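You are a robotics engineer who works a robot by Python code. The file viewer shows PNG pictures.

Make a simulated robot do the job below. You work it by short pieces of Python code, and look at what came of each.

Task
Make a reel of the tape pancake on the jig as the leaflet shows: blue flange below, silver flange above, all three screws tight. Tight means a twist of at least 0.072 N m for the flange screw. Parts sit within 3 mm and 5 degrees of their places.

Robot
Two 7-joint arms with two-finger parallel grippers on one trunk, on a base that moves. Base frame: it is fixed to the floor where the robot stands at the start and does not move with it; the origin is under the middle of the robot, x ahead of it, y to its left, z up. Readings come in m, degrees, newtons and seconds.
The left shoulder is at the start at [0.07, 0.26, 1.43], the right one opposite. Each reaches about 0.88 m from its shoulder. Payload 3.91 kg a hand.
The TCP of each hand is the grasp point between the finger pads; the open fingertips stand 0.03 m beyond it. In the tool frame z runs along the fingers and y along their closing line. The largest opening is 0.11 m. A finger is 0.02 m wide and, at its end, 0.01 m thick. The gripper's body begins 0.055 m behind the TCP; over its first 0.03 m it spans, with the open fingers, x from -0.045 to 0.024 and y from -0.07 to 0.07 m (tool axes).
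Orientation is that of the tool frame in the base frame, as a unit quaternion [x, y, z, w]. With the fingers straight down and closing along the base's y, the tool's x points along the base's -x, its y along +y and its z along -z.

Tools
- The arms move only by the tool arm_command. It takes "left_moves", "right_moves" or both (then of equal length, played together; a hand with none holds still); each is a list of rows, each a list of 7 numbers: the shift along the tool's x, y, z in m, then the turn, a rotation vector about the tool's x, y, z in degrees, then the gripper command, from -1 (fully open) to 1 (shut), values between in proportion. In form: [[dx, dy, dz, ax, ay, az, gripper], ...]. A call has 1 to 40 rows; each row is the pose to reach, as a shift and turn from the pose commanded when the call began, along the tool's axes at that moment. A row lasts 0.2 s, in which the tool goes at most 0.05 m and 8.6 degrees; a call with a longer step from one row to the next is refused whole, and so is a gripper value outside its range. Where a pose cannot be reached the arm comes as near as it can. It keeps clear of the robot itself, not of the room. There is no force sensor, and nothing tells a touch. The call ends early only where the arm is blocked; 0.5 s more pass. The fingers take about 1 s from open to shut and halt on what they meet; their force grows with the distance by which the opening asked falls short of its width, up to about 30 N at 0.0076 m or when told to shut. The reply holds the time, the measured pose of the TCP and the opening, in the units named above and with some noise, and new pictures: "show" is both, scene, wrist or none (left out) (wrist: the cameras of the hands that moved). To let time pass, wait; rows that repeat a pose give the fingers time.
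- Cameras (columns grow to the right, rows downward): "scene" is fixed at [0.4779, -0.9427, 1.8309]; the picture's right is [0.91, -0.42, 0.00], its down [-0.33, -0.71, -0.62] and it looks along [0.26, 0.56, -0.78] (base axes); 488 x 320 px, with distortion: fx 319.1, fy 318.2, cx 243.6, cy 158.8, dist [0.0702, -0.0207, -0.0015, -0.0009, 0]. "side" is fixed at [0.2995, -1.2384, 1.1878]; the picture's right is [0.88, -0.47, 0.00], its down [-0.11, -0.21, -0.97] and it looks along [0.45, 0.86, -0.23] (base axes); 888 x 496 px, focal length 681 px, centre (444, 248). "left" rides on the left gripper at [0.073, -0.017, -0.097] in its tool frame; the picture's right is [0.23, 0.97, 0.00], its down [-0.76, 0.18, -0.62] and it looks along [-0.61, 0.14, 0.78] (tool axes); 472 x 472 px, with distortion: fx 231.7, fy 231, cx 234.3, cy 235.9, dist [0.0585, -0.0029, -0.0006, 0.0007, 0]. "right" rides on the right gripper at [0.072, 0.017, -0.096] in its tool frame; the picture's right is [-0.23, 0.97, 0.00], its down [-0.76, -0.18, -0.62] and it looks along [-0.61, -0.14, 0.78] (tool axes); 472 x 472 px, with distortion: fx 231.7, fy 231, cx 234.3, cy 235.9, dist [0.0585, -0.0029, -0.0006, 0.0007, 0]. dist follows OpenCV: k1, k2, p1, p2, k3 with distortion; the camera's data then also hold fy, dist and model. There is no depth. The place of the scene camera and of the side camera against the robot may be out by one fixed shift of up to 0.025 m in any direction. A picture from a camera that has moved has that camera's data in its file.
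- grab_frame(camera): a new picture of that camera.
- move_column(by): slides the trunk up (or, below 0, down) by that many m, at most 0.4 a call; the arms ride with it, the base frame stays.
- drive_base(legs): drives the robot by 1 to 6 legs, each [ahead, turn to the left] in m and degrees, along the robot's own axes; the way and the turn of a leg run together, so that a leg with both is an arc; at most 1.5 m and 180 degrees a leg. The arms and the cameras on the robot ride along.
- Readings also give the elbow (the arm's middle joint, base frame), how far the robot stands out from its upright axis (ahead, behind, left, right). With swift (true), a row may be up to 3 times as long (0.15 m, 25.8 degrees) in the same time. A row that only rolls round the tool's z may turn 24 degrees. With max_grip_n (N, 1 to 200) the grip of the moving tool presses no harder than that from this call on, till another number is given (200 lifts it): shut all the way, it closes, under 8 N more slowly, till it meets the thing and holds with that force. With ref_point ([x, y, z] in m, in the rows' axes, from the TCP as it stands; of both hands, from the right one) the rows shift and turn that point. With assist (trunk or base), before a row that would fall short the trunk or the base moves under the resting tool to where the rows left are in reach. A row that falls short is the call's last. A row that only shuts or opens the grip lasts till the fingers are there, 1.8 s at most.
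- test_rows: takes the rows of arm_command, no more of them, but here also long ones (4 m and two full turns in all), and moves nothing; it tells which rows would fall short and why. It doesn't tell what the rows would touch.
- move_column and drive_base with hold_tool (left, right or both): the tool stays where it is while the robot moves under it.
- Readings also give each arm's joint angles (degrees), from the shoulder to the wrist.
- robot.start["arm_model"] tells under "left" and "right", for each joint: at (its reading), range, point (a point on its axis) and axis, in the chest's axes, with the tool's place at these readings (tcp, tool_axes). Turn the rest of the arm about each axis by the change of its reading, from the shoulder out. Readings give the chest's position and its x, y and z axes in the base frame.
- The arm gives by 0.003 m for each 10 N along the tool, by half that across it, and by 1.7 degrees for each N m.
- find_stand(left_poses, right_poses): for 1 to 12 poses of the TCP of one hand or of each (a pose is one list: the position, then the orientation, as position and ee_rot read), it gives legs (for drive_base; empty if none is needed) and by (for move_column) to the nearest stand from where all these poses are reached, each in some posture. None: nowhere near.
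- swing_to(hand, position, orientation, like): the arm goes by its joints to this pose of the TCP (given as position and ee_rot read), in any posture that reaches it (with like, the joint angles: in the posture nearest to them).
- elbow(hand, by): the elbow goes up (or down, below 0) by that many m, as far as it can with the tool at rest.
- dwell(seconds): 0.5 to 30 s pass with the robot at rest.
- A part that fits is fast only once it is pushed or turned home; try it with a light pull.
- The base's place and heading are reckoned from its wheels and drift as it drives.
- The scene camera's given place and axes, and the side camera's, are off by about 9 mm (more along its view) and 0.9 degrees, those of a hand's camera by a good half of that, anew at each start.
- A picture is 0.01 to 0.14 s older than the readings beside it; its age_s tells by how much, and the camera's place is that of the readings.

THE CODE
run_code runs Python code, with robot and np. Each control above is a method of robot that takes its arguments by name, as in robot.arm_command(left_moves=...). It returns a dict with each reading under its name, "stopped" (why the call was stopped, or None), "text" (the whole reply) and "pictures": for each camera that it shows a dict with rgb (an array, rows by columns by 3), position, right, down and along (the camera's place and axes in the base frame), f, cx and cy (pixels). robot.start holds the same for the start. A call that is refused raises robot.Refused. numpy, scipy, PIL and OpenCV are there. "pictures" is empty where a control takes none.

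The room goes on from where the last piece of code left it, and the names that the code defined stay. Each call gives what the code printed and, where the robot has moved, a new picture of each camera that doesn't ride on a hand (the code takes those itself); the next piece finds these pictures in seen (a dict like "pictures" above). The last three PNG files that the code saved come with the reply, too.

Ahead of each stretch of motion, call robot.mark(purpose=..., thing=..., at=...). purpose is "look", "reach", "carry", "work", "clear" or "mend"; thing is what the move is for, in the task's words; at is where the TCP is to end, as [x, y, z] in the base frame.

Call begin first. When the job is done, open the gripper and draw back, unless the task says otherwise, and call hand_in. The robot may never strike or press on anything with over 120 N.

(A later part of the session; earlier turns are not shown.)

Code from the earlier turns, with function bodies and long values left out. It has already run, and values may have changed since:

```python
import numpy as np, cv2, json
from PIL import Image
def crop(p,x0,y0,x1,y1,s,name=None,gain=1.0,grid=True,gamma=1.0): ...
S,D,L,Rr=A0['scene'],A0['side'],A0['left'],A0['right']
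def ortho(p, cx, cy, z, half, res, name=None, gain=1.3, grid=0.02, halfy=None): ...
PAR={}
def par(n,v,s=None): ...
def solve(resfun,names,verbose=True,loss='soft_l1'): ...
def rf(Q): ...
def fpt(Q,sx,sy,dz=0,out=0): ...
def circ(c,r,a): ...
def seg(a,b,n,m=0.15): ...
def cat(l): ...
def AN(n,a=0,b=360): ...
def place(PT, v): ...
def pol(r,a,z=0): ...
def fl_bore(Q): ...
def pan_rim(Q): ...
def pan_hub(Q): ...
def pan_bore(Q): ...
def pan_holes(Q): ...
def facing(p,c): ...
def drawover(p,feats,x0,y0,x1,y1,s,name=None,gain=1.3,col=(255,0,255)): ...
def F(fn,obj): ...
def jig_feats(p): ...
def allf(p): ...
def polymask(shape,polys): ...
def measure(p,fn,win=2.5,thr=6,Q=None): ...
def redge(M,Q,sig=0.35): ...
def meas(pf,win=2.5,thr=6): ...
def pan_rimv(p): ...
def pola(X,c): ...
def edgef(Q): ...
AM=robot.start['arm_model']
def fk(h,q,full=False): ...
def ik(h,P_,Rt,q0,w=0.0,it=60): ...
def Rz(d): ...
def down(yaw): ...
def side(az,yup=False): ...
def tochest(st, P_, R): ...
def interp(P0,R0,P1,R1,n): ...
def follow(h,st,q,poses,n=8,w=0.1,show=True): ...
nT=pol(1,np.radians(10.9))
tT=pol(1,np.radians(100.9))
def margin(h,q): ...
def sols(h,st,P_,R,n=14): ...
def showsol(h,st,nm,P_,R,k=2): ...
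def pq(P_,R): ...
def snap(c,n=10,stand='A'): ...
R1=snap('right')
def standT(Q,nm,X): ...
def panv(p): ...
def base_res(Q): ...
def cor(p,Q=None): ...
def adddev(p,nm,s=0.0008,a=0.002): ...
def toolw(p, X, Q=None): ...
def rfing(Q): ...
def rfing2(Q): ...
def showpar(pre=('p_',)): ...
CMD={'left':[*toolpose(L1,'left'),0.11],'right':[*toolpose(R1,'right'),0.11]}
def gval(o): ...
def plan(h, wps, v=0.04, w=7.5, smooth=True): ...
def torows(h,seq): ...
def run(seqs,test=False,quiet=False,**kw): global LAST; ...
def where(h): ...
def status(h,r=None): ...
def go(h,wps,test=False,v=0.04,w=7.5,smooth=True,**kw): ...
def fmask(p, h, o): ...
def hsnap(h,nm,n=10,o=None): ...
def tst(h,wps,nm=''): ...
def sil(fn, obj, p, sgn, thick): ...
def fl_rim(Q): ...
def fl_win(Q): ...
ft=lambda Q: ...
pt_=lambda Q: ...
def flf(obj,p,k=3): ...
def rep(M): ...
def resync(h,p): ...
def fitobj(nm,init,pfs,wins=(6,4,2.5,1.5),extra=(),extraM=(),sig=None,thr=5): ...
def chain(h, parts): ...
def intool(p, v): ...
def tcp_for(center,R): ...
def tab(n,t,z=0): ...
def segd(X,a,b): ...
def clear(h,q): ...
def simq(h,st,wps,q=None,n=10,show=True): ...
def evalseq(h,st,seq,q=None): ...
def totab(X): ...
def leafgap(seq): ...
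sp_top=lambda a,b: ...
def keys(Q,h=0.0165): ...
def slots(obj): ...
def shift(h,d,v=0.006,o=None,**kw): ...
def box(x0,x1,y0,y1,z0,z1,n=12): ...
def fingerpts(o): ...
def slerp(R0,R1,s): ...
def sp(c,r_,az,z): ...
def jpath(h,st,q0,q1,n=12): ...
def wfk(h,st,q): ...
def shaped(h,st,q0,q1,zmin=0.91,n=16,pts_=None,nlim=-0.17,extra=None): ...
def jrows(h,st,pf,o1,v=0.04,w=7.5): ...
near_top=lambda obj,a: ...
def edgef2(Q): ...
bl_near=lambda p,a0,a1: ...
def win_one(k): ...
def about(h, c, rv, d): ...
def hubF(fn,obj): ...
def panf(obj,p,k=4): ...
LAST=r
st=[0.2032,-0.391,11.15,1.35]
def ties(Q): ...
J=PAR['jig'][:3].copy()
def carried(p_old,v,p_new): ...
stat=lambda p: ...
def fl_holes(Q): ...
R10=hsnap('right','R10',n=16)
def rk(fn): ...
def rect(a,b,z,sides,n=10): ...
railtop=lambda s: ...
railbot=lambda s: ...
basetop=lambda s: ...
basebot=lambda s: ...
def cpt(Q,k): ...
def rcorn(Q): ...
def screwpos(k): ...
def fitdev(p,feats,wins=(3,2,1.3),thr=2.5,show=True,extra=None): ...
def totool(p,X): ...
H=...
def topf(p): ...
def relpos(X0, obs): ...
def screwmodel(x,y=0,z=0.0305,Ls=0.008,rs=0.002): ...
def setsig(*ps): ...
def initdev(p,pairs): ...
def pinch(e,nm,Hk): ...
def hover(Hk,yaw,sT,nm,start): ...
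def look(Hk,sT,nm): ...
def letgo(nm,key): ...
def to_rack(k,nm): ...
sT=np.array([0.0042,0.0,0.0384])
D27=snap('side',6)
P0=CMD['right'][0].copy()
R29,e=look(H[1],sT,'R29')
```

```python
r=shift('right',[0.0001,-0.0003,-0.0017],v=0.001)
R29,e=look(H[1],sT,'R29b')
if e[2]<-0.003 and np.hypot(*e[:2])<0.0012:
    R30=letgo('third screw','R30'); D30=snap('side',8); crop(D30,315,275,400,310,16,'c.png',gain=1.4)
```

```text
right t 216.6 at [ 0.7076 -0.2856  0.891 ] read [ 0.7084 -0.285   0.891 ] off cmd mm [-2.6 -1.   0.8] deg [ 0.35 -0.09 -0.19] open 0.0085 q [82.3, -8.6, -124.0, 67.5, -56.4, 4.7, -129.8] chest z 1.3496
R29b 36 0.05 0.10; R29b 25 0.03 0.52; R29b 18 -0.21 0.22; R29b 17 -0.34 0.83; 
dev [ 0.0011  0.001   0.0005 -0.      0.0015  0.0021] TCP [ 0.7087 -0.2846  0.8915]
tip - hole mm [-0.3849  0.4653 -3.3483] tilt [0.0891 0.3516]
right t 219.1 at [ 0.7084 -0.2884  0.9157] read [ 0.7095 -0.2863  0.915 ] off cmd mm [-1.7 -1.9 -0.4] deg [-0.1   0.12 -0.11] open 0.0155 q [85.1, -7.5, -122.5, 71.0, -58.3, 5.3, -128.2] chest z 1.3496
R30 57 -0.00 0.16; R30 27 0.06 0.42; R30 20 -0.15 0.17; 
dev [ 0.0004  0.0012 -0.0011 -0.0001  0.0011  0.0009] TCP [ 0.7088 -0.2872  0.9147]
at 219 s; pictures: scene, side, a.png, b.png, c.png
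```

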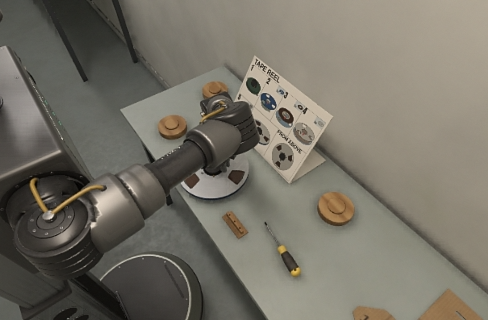

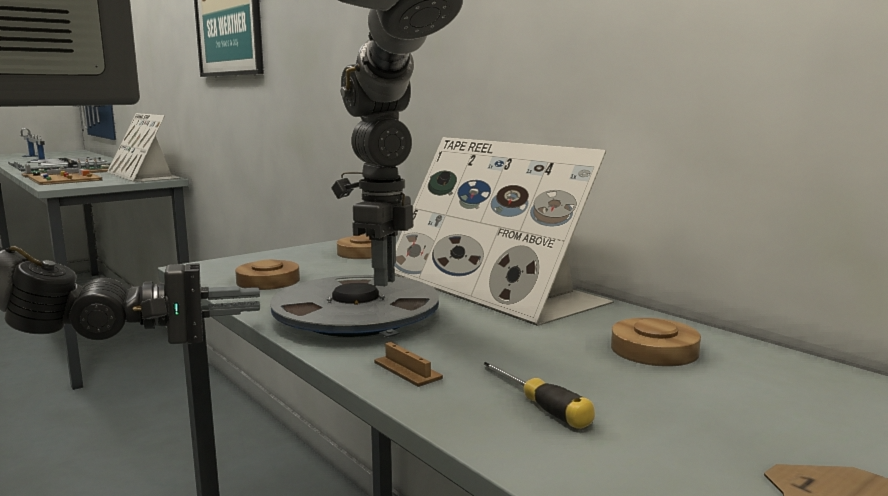

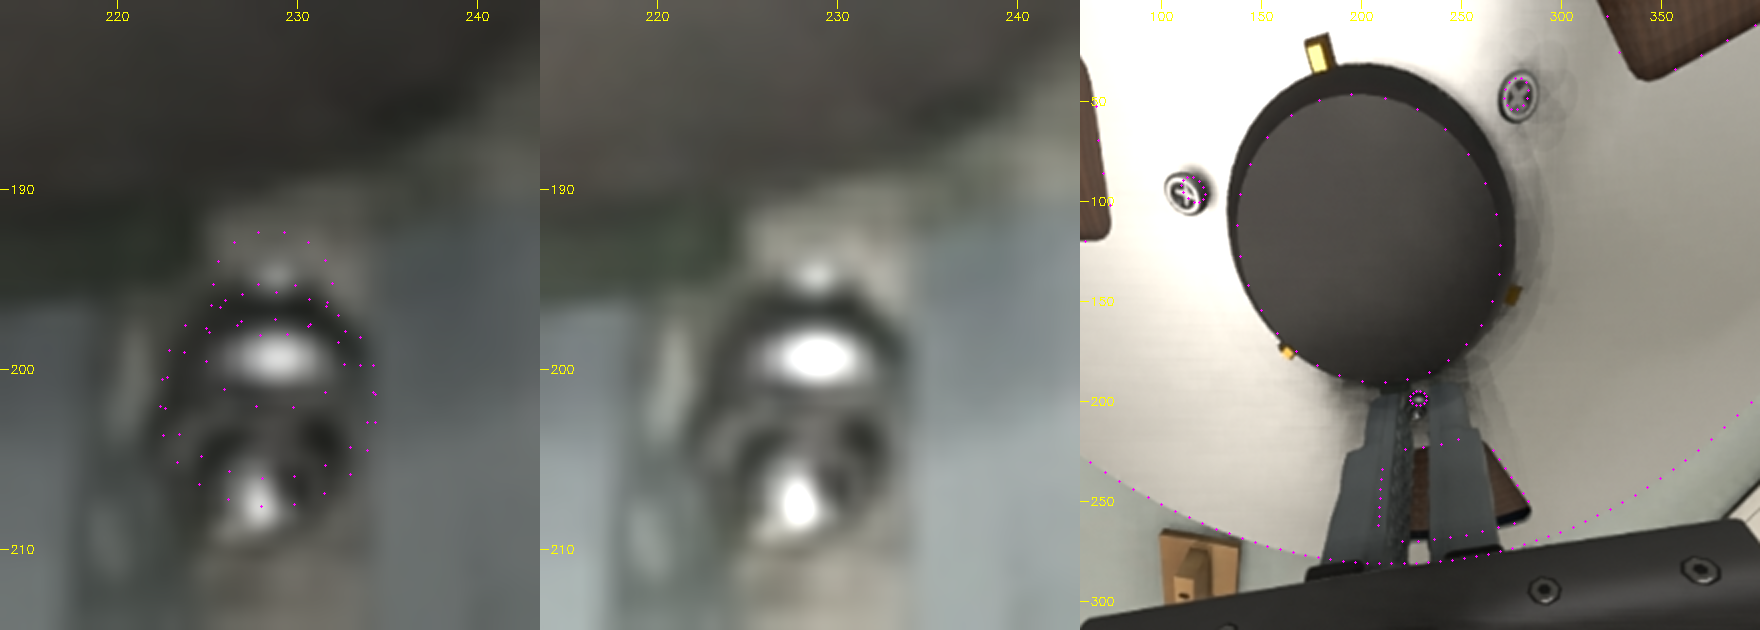

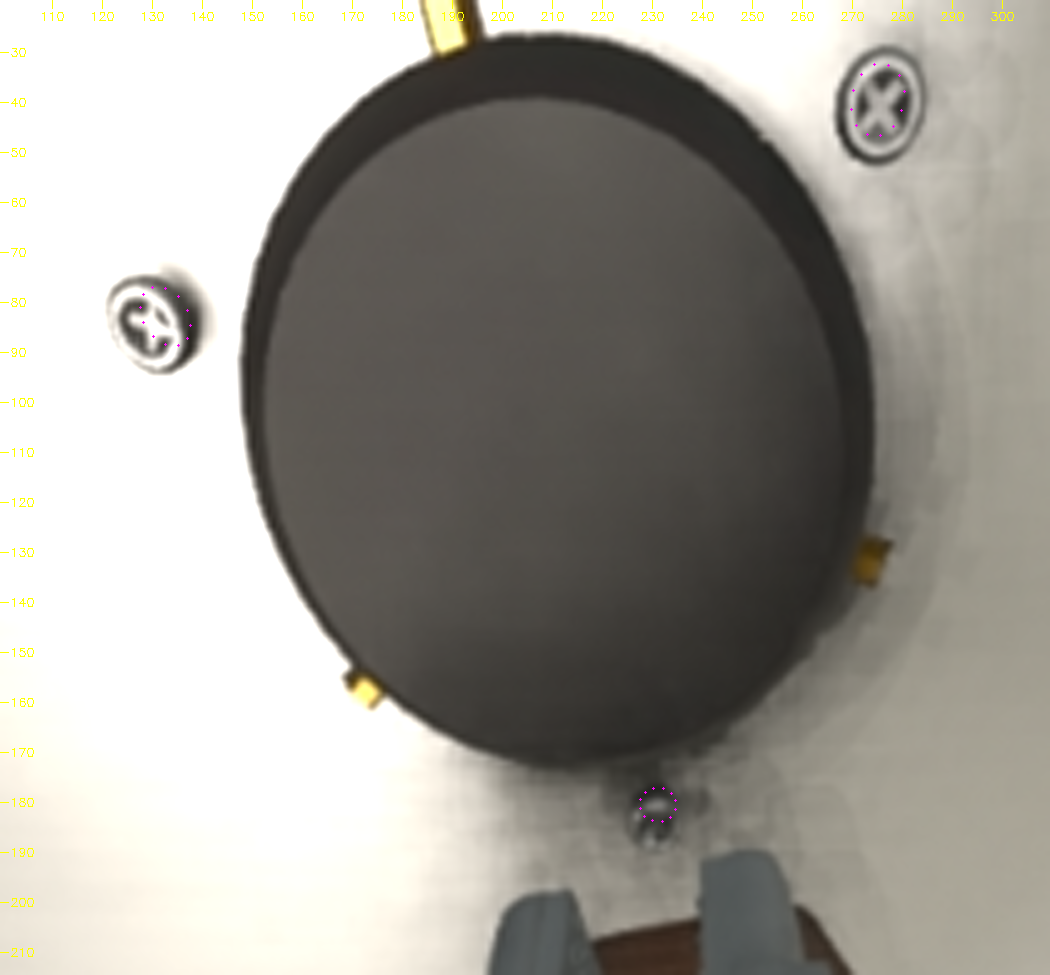

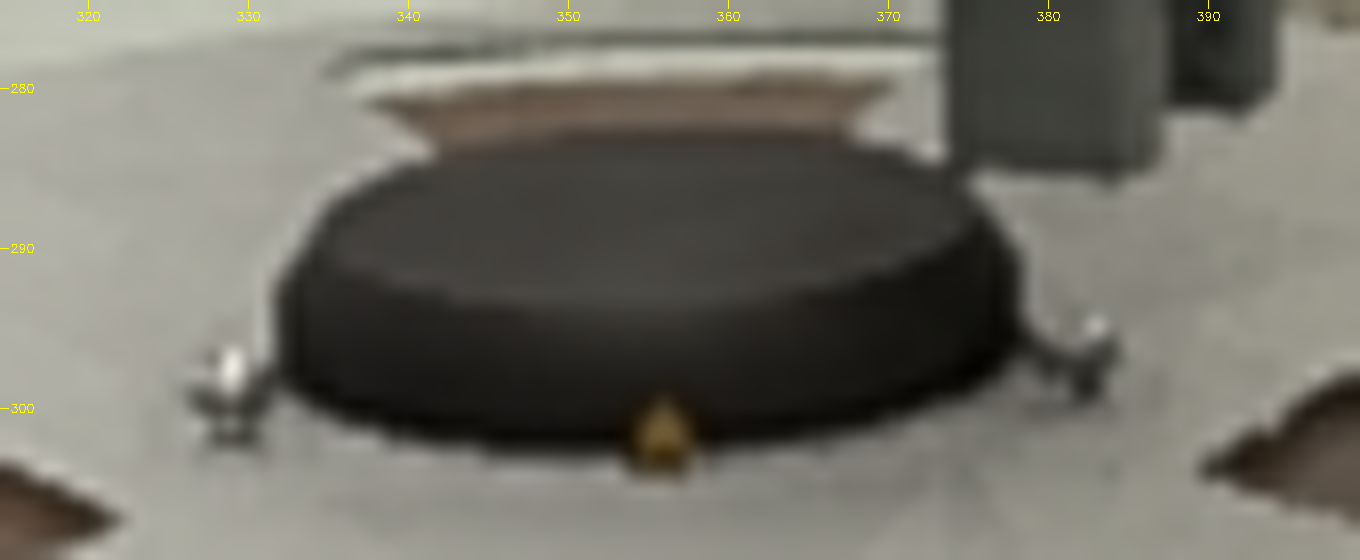

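```python
tipw=PAR['p_tip'].copy(); print(tipw)
a=ortho(cor(R1),0.760,-0.615,0.834,0.03,0.0002,grid=0.01,halfy=0.115,gain=1.3)
b=ortho(cor(S),0.760,-0.615,0.834,0.03,0.0002,grid=0.01,halfy=0.115,gain=1.3)
Image.fromarray(np.vstack([a,b])).save('a.png')
a=crop(D,475,350,605,440,9,gain=1.6); b=crop(R10,0,0,81,90,9,gain=1.6); Image.fromarray(np.hstack([a,b])).save('b.png')
```

```text
[ 0.7553 -0.5152  0.825 ]
at 219 s; pictures: a.png, b.png
```

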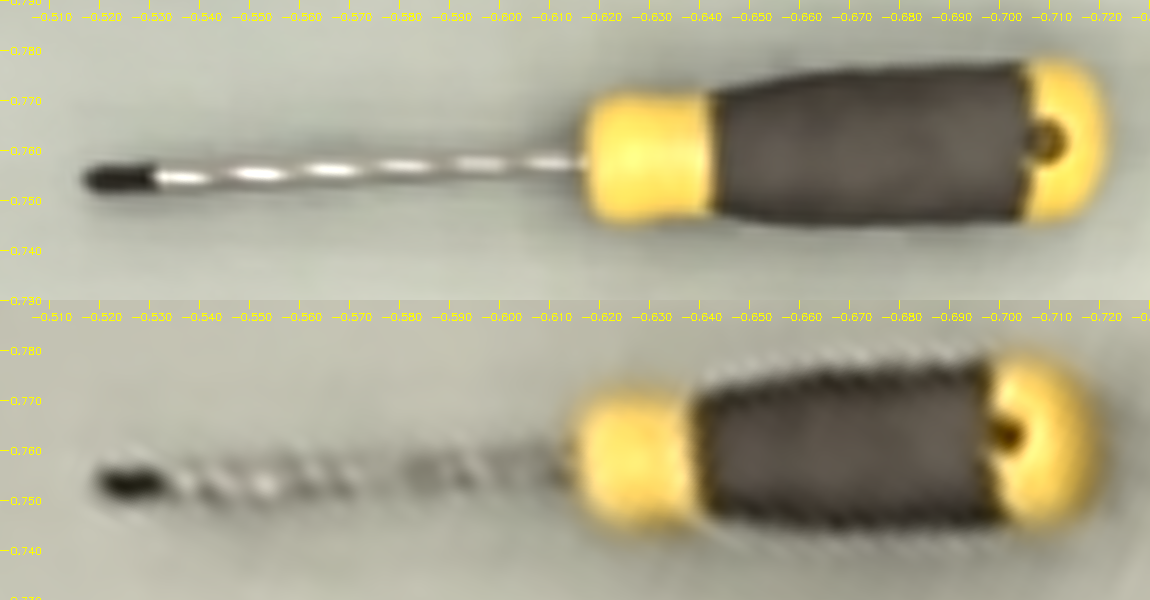

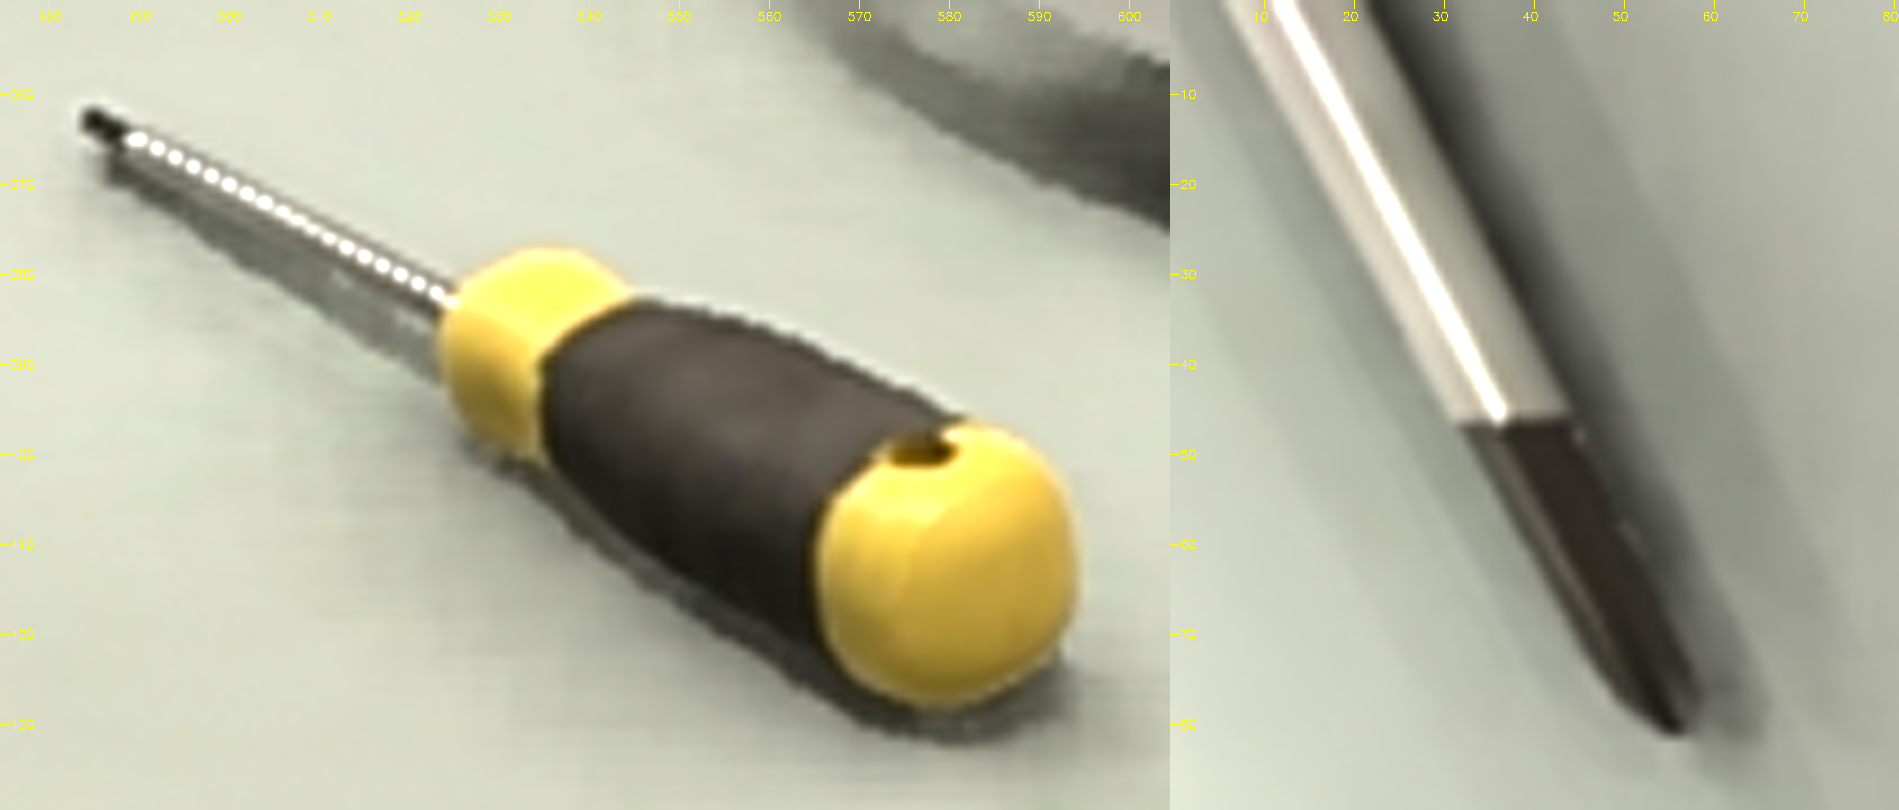

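```python
import inspect
print(AM['left']['range'],AM['right']['range'])
print(J,nT,tT,H)
Sd=snap('side',8); Sc=snap('scene',8)
crop(Sd,0,0,888,496,2,'sd.png'); crop(Sc,0,0,488,320,3,'sc.png');
```

```text
[[-66.0, 170.0], [-23.0, 147.0], [-147.0, 147.0], [2.0, 144.0], [-84.0, 84.0], [-115.0, 115.0], [-172.0, 172.0]] [[-66.0, 170.0], [-23.0, 147.0], [-147.0, 147.0], [2.0, 144.0], [-84.0, 84.0], [-115.0, 115.0], [-172.0, 172.0]]
[ 0.6753 -0.2462  0.8427] [0.982  0.1891 0.    ] [-0.1891  0.982   0.    ] [array([ 0.6286, -0.2549,  0.8565]), array([ 0.7063, -0.2817,  0.8565]), array([ 0.691 , -0.201 ,  0.8565])]
at 219 s; pictures: sd.png, sc.png
```

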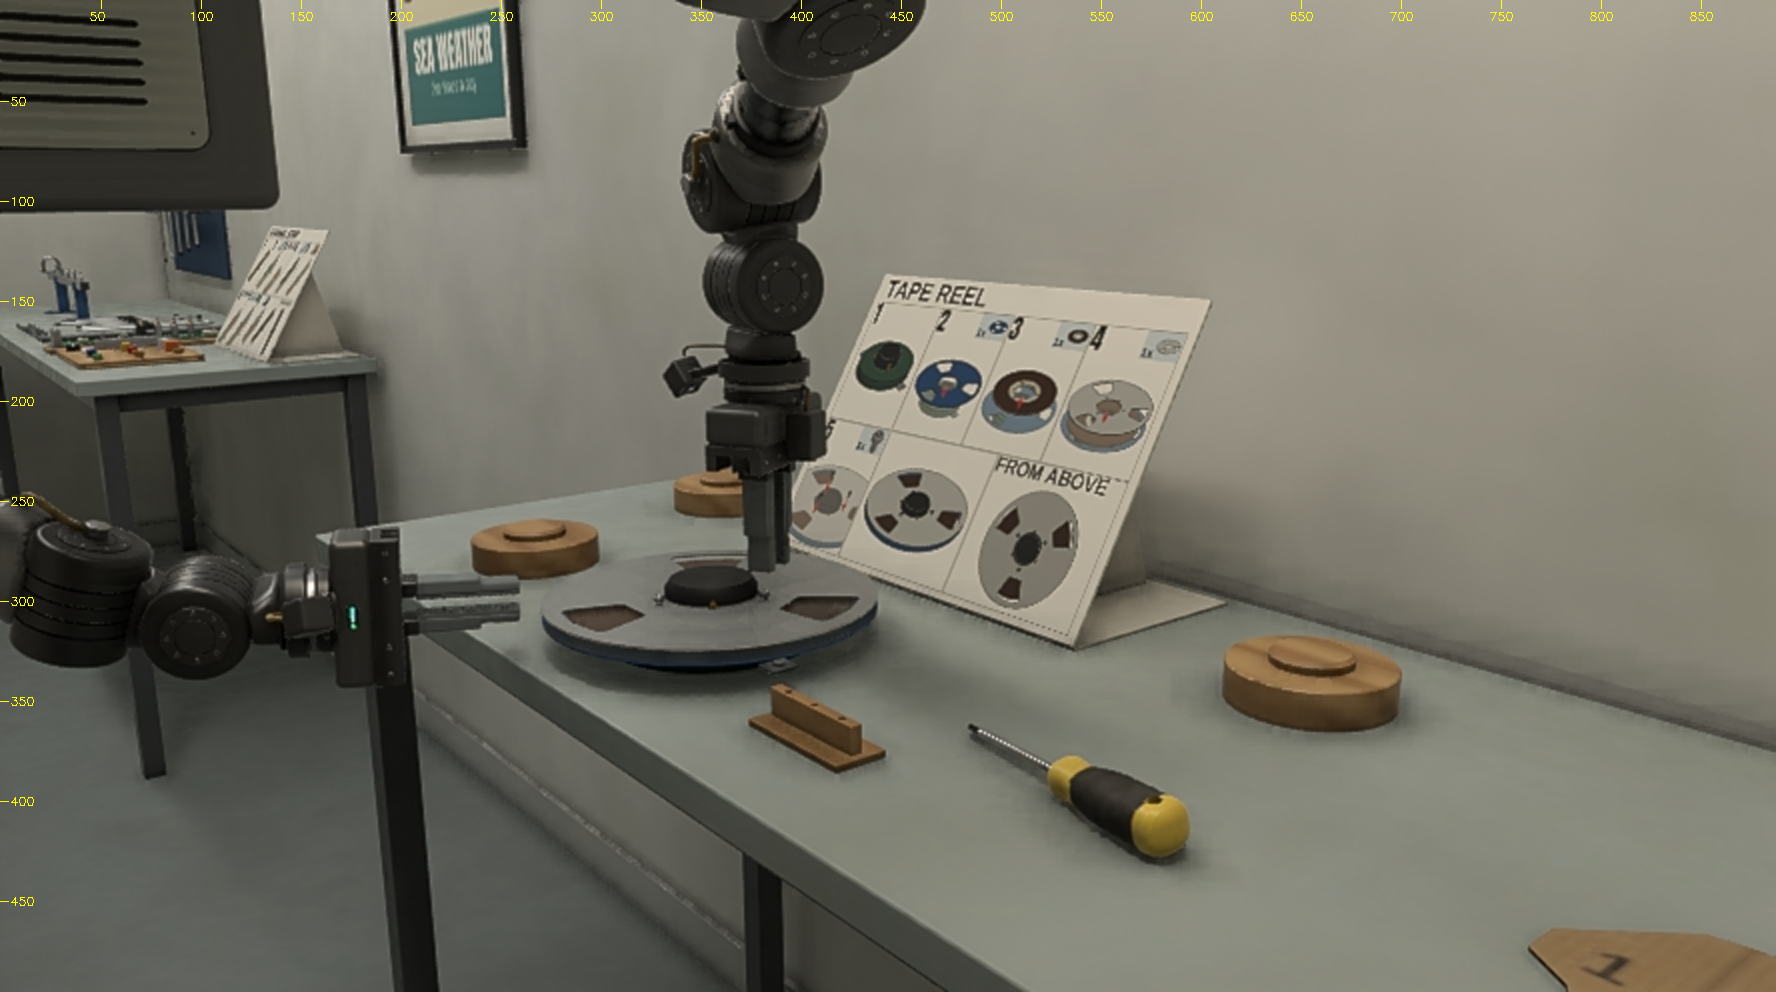

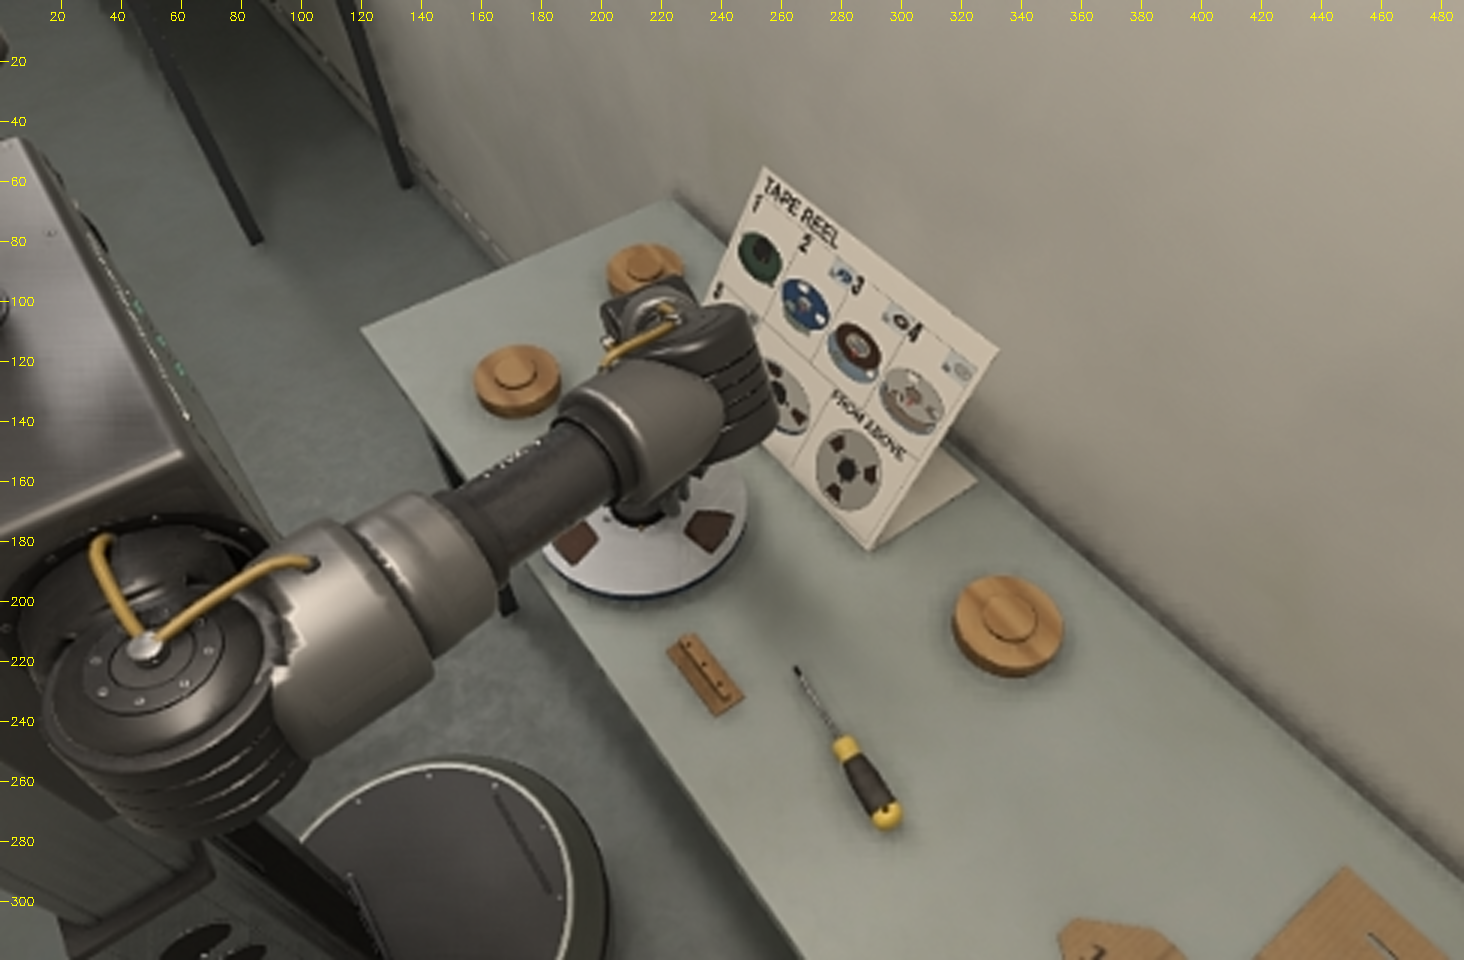

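```python
Sd=snap('side',24)
crop(Sd,315,275,400,320,18,'a.png',gain=1.6)
R31=hsnap('right','R31',16); 
crop(R31,0,0,472,472,3,'b.png',gain=1.3)
L31=hsnap('left','L31',16)
crop(L31,180,60,320,220,9,'c.png',gain=1.5);
```

```text
at 219 s; pictures: a.png, b.png, c.png
```

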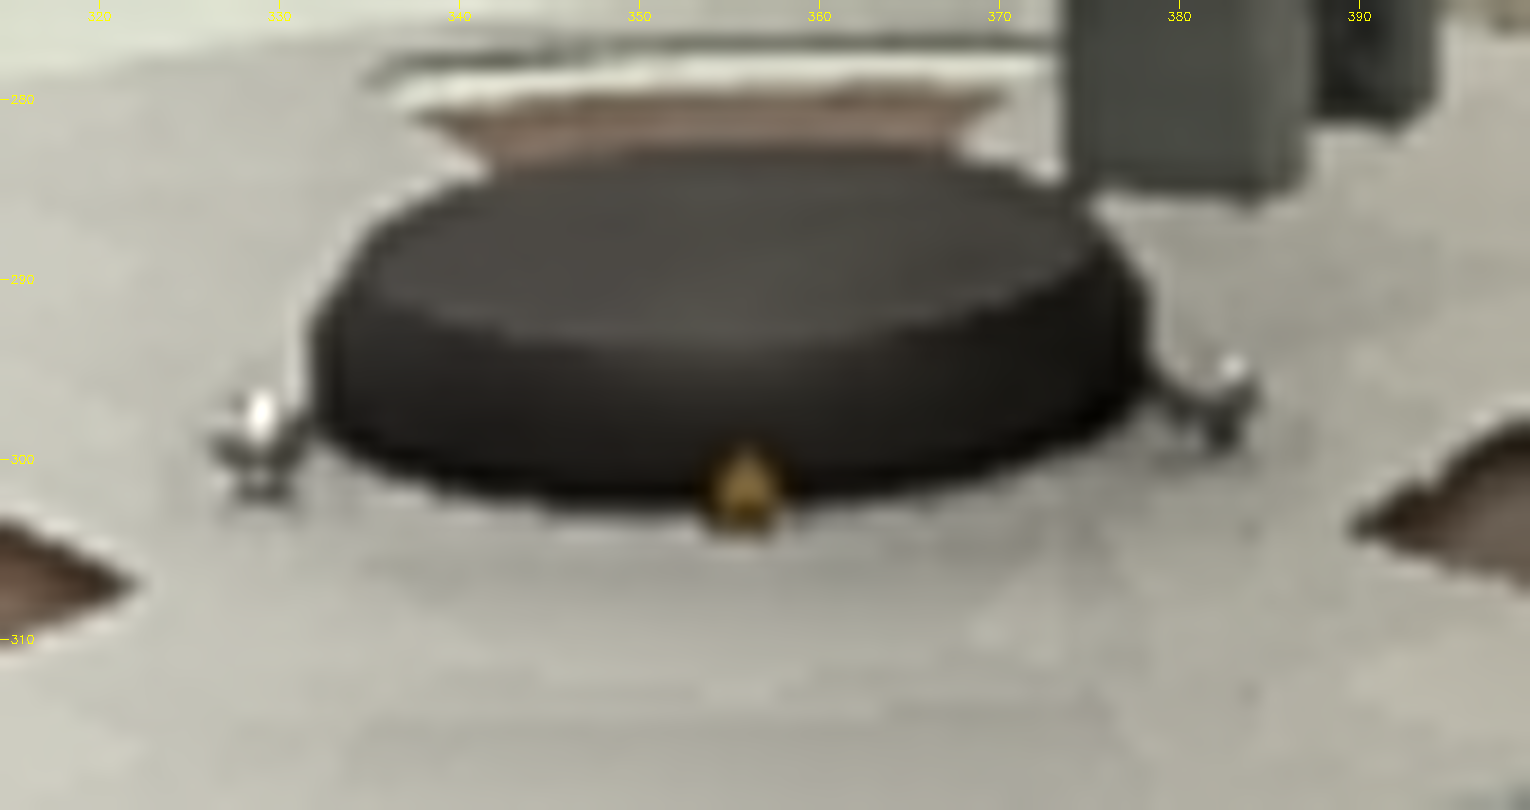

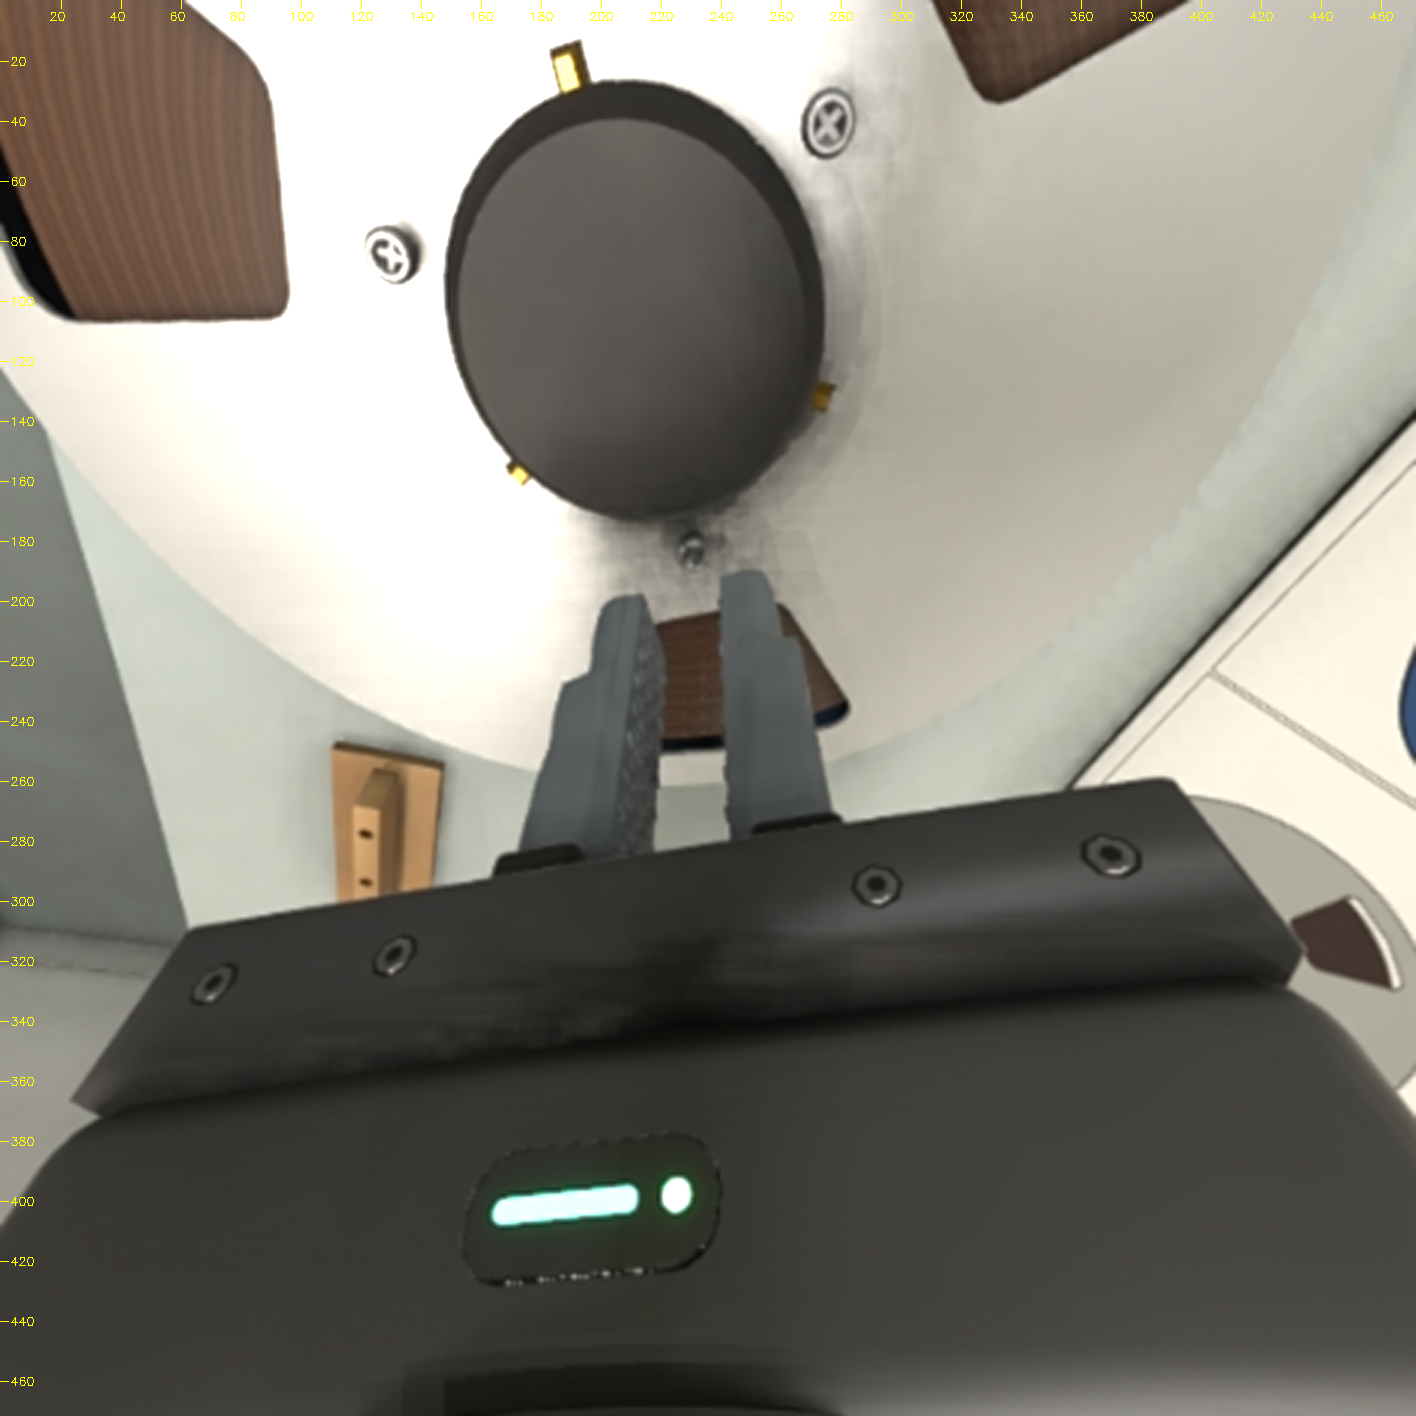

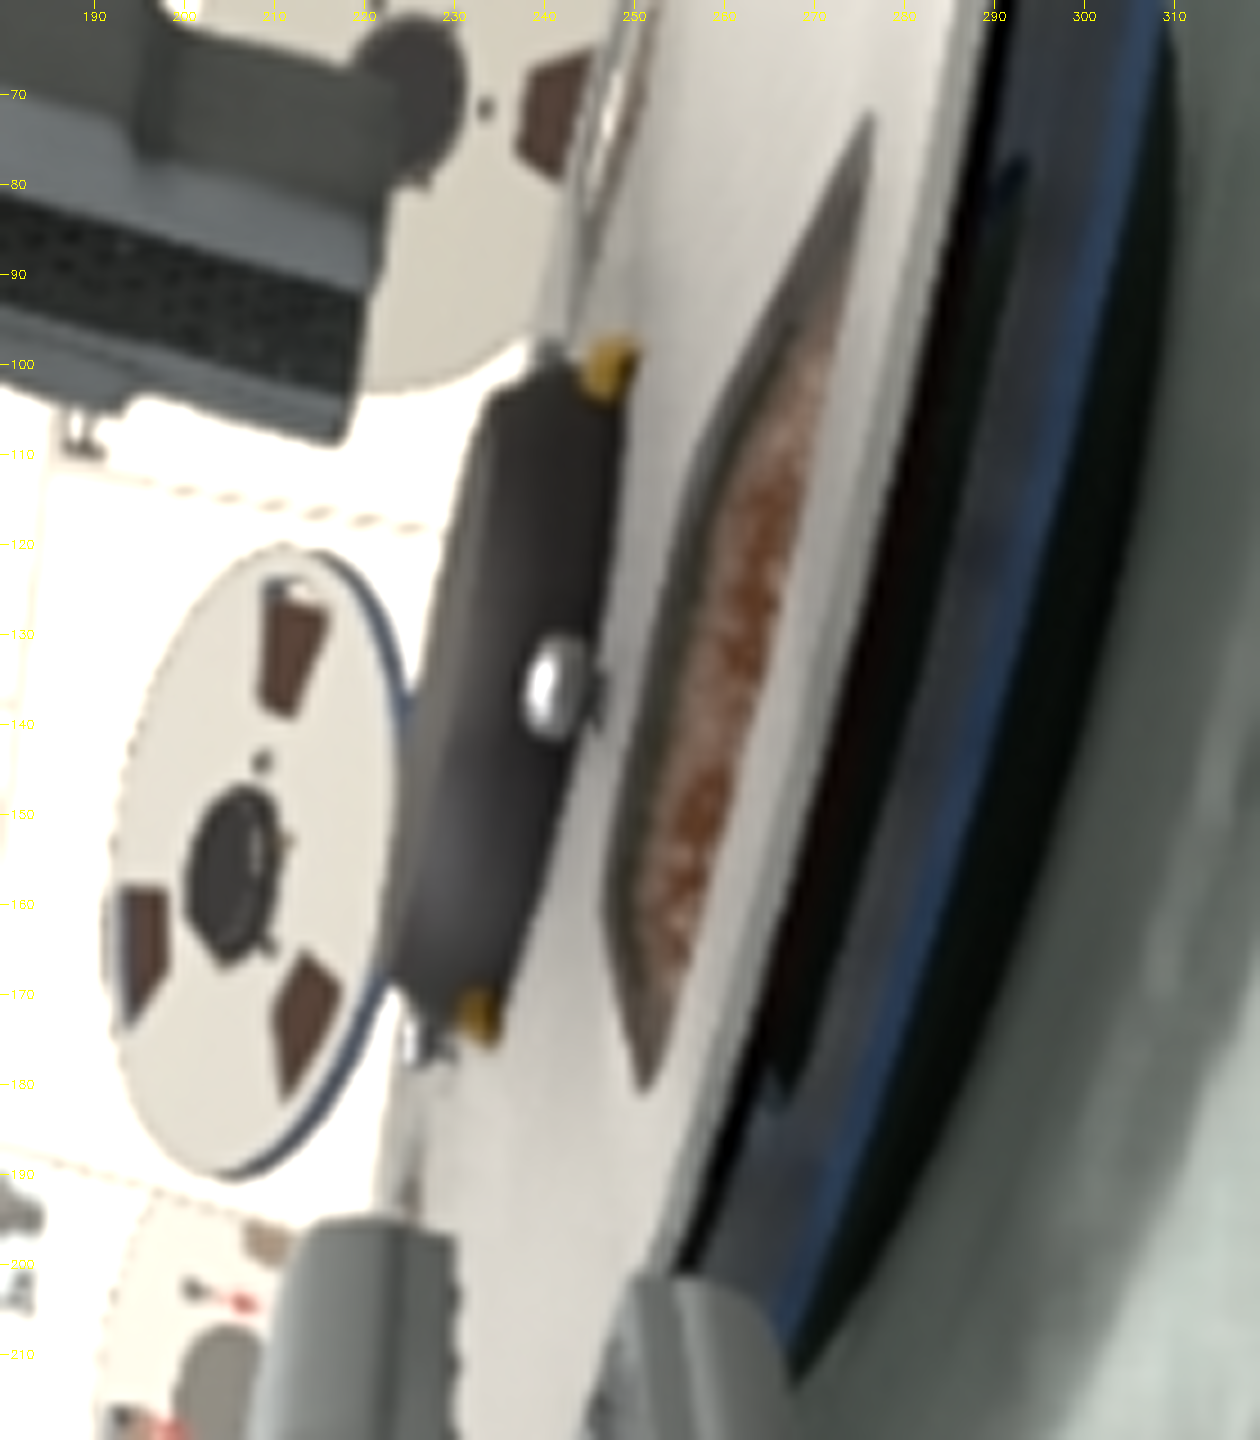

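```python
setsig(R31)
fitdev(R31,topf(R31))
tiles=[]
for i in range(3):
    a=ortho(cor(R31),H[i][0],H[i][1],0.8630,0.010,0.00004,None,1.0,0.005)
    tiles.append(a)
print([t.shape for t in tiles])
Image.fromarray(np.hstack(tiles)).save('a.png')
```

```text
R31 57 0.01 0.17; R31 27 0.07 0.41; R31 20 -0.17 0.18; R31 11 -0.47 0.68; 
dev [ 0.0003  0.0012 -0.0011 -0.0001  0.001   0.0009] TCP [ 0.7088 -0.2872  0.9147]
[(499, 499, 3), (499, 499, 3), (499, 499, 3)]
at 219 s; pictures: a.png
```

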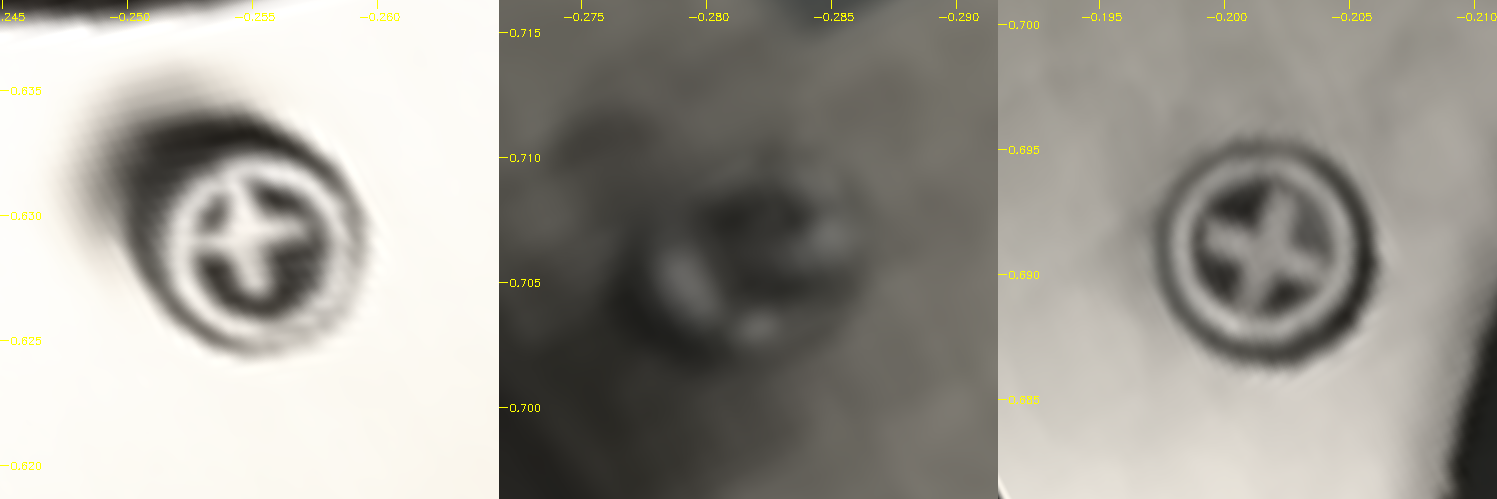

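```python
st2=[st[0],st[1],st[2],1.43]
COL=np.array([0.7585,-0.645,0.8525])
def horiz(az,pitch=0.):
    # fingers towards az, pitched down by pitch, camera (tool x) on top
    z=pol(1,np.radians(az))*np.cos(np.radians(pitch))+np.array([0,0,-np.sin(np.radians(pitch))]); y=pol(1,np.radians(az-90)); return np.stack([np.cross(y,z),y,z],1)
print(horiz(0))
showsol('right',st2,'pick',COL,down(92),3)
for az in (40,60,80,100):
    for n_,t_ in((-0.05,-0.10),(-0.05,-0.16)):
        showsol('right',st2,'pres az%d t%.2f'%(az,t_),tab(n_,t_,1.0)*[1,1,0]+[0,0,1.01],horiz(az),2)
for n_,t_ in((-0.05,-0.10),(-0.05,-0.16)):
    showsol('left',st2,'take t%.2f'%t_,tab(n_,t_,1.0)*[1,1,0]+[0,0,1.07],down(0),3)
for i in range(3):
    showsol('left',st2,'H%d'%i,H[i]*[1,1,0]+[0,0,1.04],down(0),3)
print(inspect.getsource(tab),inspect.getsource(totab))
print(LAST.keys()); print(LAST['text'])
```

```text
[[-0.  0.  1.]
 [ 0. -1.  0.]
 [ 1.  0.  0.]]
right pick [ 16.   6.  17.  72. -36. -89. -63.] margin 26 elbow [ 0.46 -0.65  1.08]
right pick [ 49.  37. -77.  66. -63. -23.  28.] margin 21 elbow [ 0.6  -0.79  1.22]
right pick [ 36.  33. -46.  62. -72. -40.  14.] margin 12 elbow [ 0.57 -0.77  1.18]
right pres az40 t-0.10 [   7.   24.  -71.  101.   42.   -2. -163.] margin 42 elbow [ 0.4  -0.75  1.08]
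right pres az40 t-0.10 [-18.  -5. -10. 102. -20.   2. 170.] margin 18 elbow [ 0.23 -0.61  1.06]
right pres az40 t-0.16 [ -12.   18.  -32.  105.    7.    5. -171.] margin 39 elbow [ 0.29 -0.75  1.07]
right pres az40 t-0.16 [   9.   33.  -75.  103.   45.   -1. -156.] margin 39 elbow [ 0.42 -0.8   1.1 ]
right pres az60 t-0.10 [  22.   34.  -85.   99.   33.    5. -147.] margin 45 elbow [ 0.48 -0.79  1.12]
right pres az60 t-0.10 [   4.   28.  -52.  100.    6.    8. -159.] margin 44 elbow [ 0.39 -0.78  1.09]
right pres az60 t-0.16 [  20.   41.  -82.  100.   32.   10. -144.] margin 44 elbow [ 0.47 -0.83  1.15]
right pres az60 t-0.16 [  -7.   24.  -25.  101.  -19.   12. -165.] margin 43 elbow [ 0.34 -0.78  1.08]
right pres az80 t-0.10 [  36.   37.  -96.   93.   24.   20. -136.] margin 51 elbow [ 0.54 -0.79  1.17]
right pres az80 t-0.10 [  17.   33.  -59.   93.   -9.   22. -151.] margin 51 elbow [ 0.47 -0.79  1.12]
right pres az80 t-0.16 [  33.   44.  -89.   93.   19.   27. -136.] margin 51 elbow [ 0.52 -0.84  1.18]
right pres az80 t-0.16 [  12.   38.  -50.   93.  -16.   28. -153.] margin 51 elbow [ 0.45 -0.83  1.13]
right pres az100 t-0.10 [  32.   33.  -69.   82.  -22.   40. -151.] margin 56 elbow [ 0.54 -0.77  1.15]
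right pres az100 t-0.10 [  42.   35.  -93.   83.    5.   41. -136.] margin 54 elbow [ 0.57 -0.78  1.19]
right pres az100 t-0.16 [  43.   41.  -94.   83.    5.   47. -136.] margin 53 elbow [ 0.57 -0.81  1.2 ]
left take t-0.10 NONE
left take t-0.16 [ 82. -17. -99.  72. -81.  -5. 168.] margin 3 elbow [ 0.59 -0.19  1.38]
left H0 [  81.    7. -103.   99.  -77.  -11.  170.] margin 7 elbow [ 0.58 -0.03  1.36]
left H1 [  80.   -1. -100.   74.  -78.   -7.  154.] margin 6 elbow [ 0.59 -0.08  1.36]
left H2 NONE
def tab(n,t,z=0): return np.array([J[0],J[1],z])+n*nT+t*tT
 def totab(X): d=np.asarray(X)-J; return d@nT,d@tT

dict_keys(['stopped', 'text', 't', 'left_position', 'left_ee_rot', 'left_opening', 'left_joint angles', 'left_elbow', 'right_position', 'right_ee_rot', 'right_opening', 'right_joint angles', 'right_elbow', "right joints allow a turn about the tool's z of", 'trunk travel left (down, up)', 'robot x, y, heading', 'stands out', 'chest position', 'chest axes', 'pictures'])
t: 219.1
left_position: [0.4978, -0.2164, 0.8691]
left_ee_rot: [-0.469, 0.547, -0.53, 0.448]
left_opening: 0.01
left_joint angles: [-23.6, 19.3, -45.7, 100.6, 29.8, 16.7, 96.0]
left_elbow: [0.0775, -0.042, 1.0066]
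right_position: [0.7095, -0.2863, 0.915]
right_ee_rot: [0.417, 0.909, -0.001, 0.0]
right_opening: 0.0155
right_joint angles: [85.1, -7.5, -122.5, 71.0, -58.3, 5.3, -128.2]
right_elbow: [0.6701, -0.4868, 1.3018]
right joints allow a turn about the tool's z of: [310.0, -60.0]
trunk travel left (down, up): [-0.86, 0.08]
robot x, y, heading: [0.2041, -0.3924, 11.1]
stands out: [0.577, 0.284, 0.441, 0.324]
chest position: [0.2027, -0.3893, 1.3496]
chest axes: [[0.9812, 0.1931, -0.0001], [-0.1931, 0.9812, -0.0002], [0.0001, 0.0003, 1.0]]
at 219 s; pictures: none, as the robot has not moved
```

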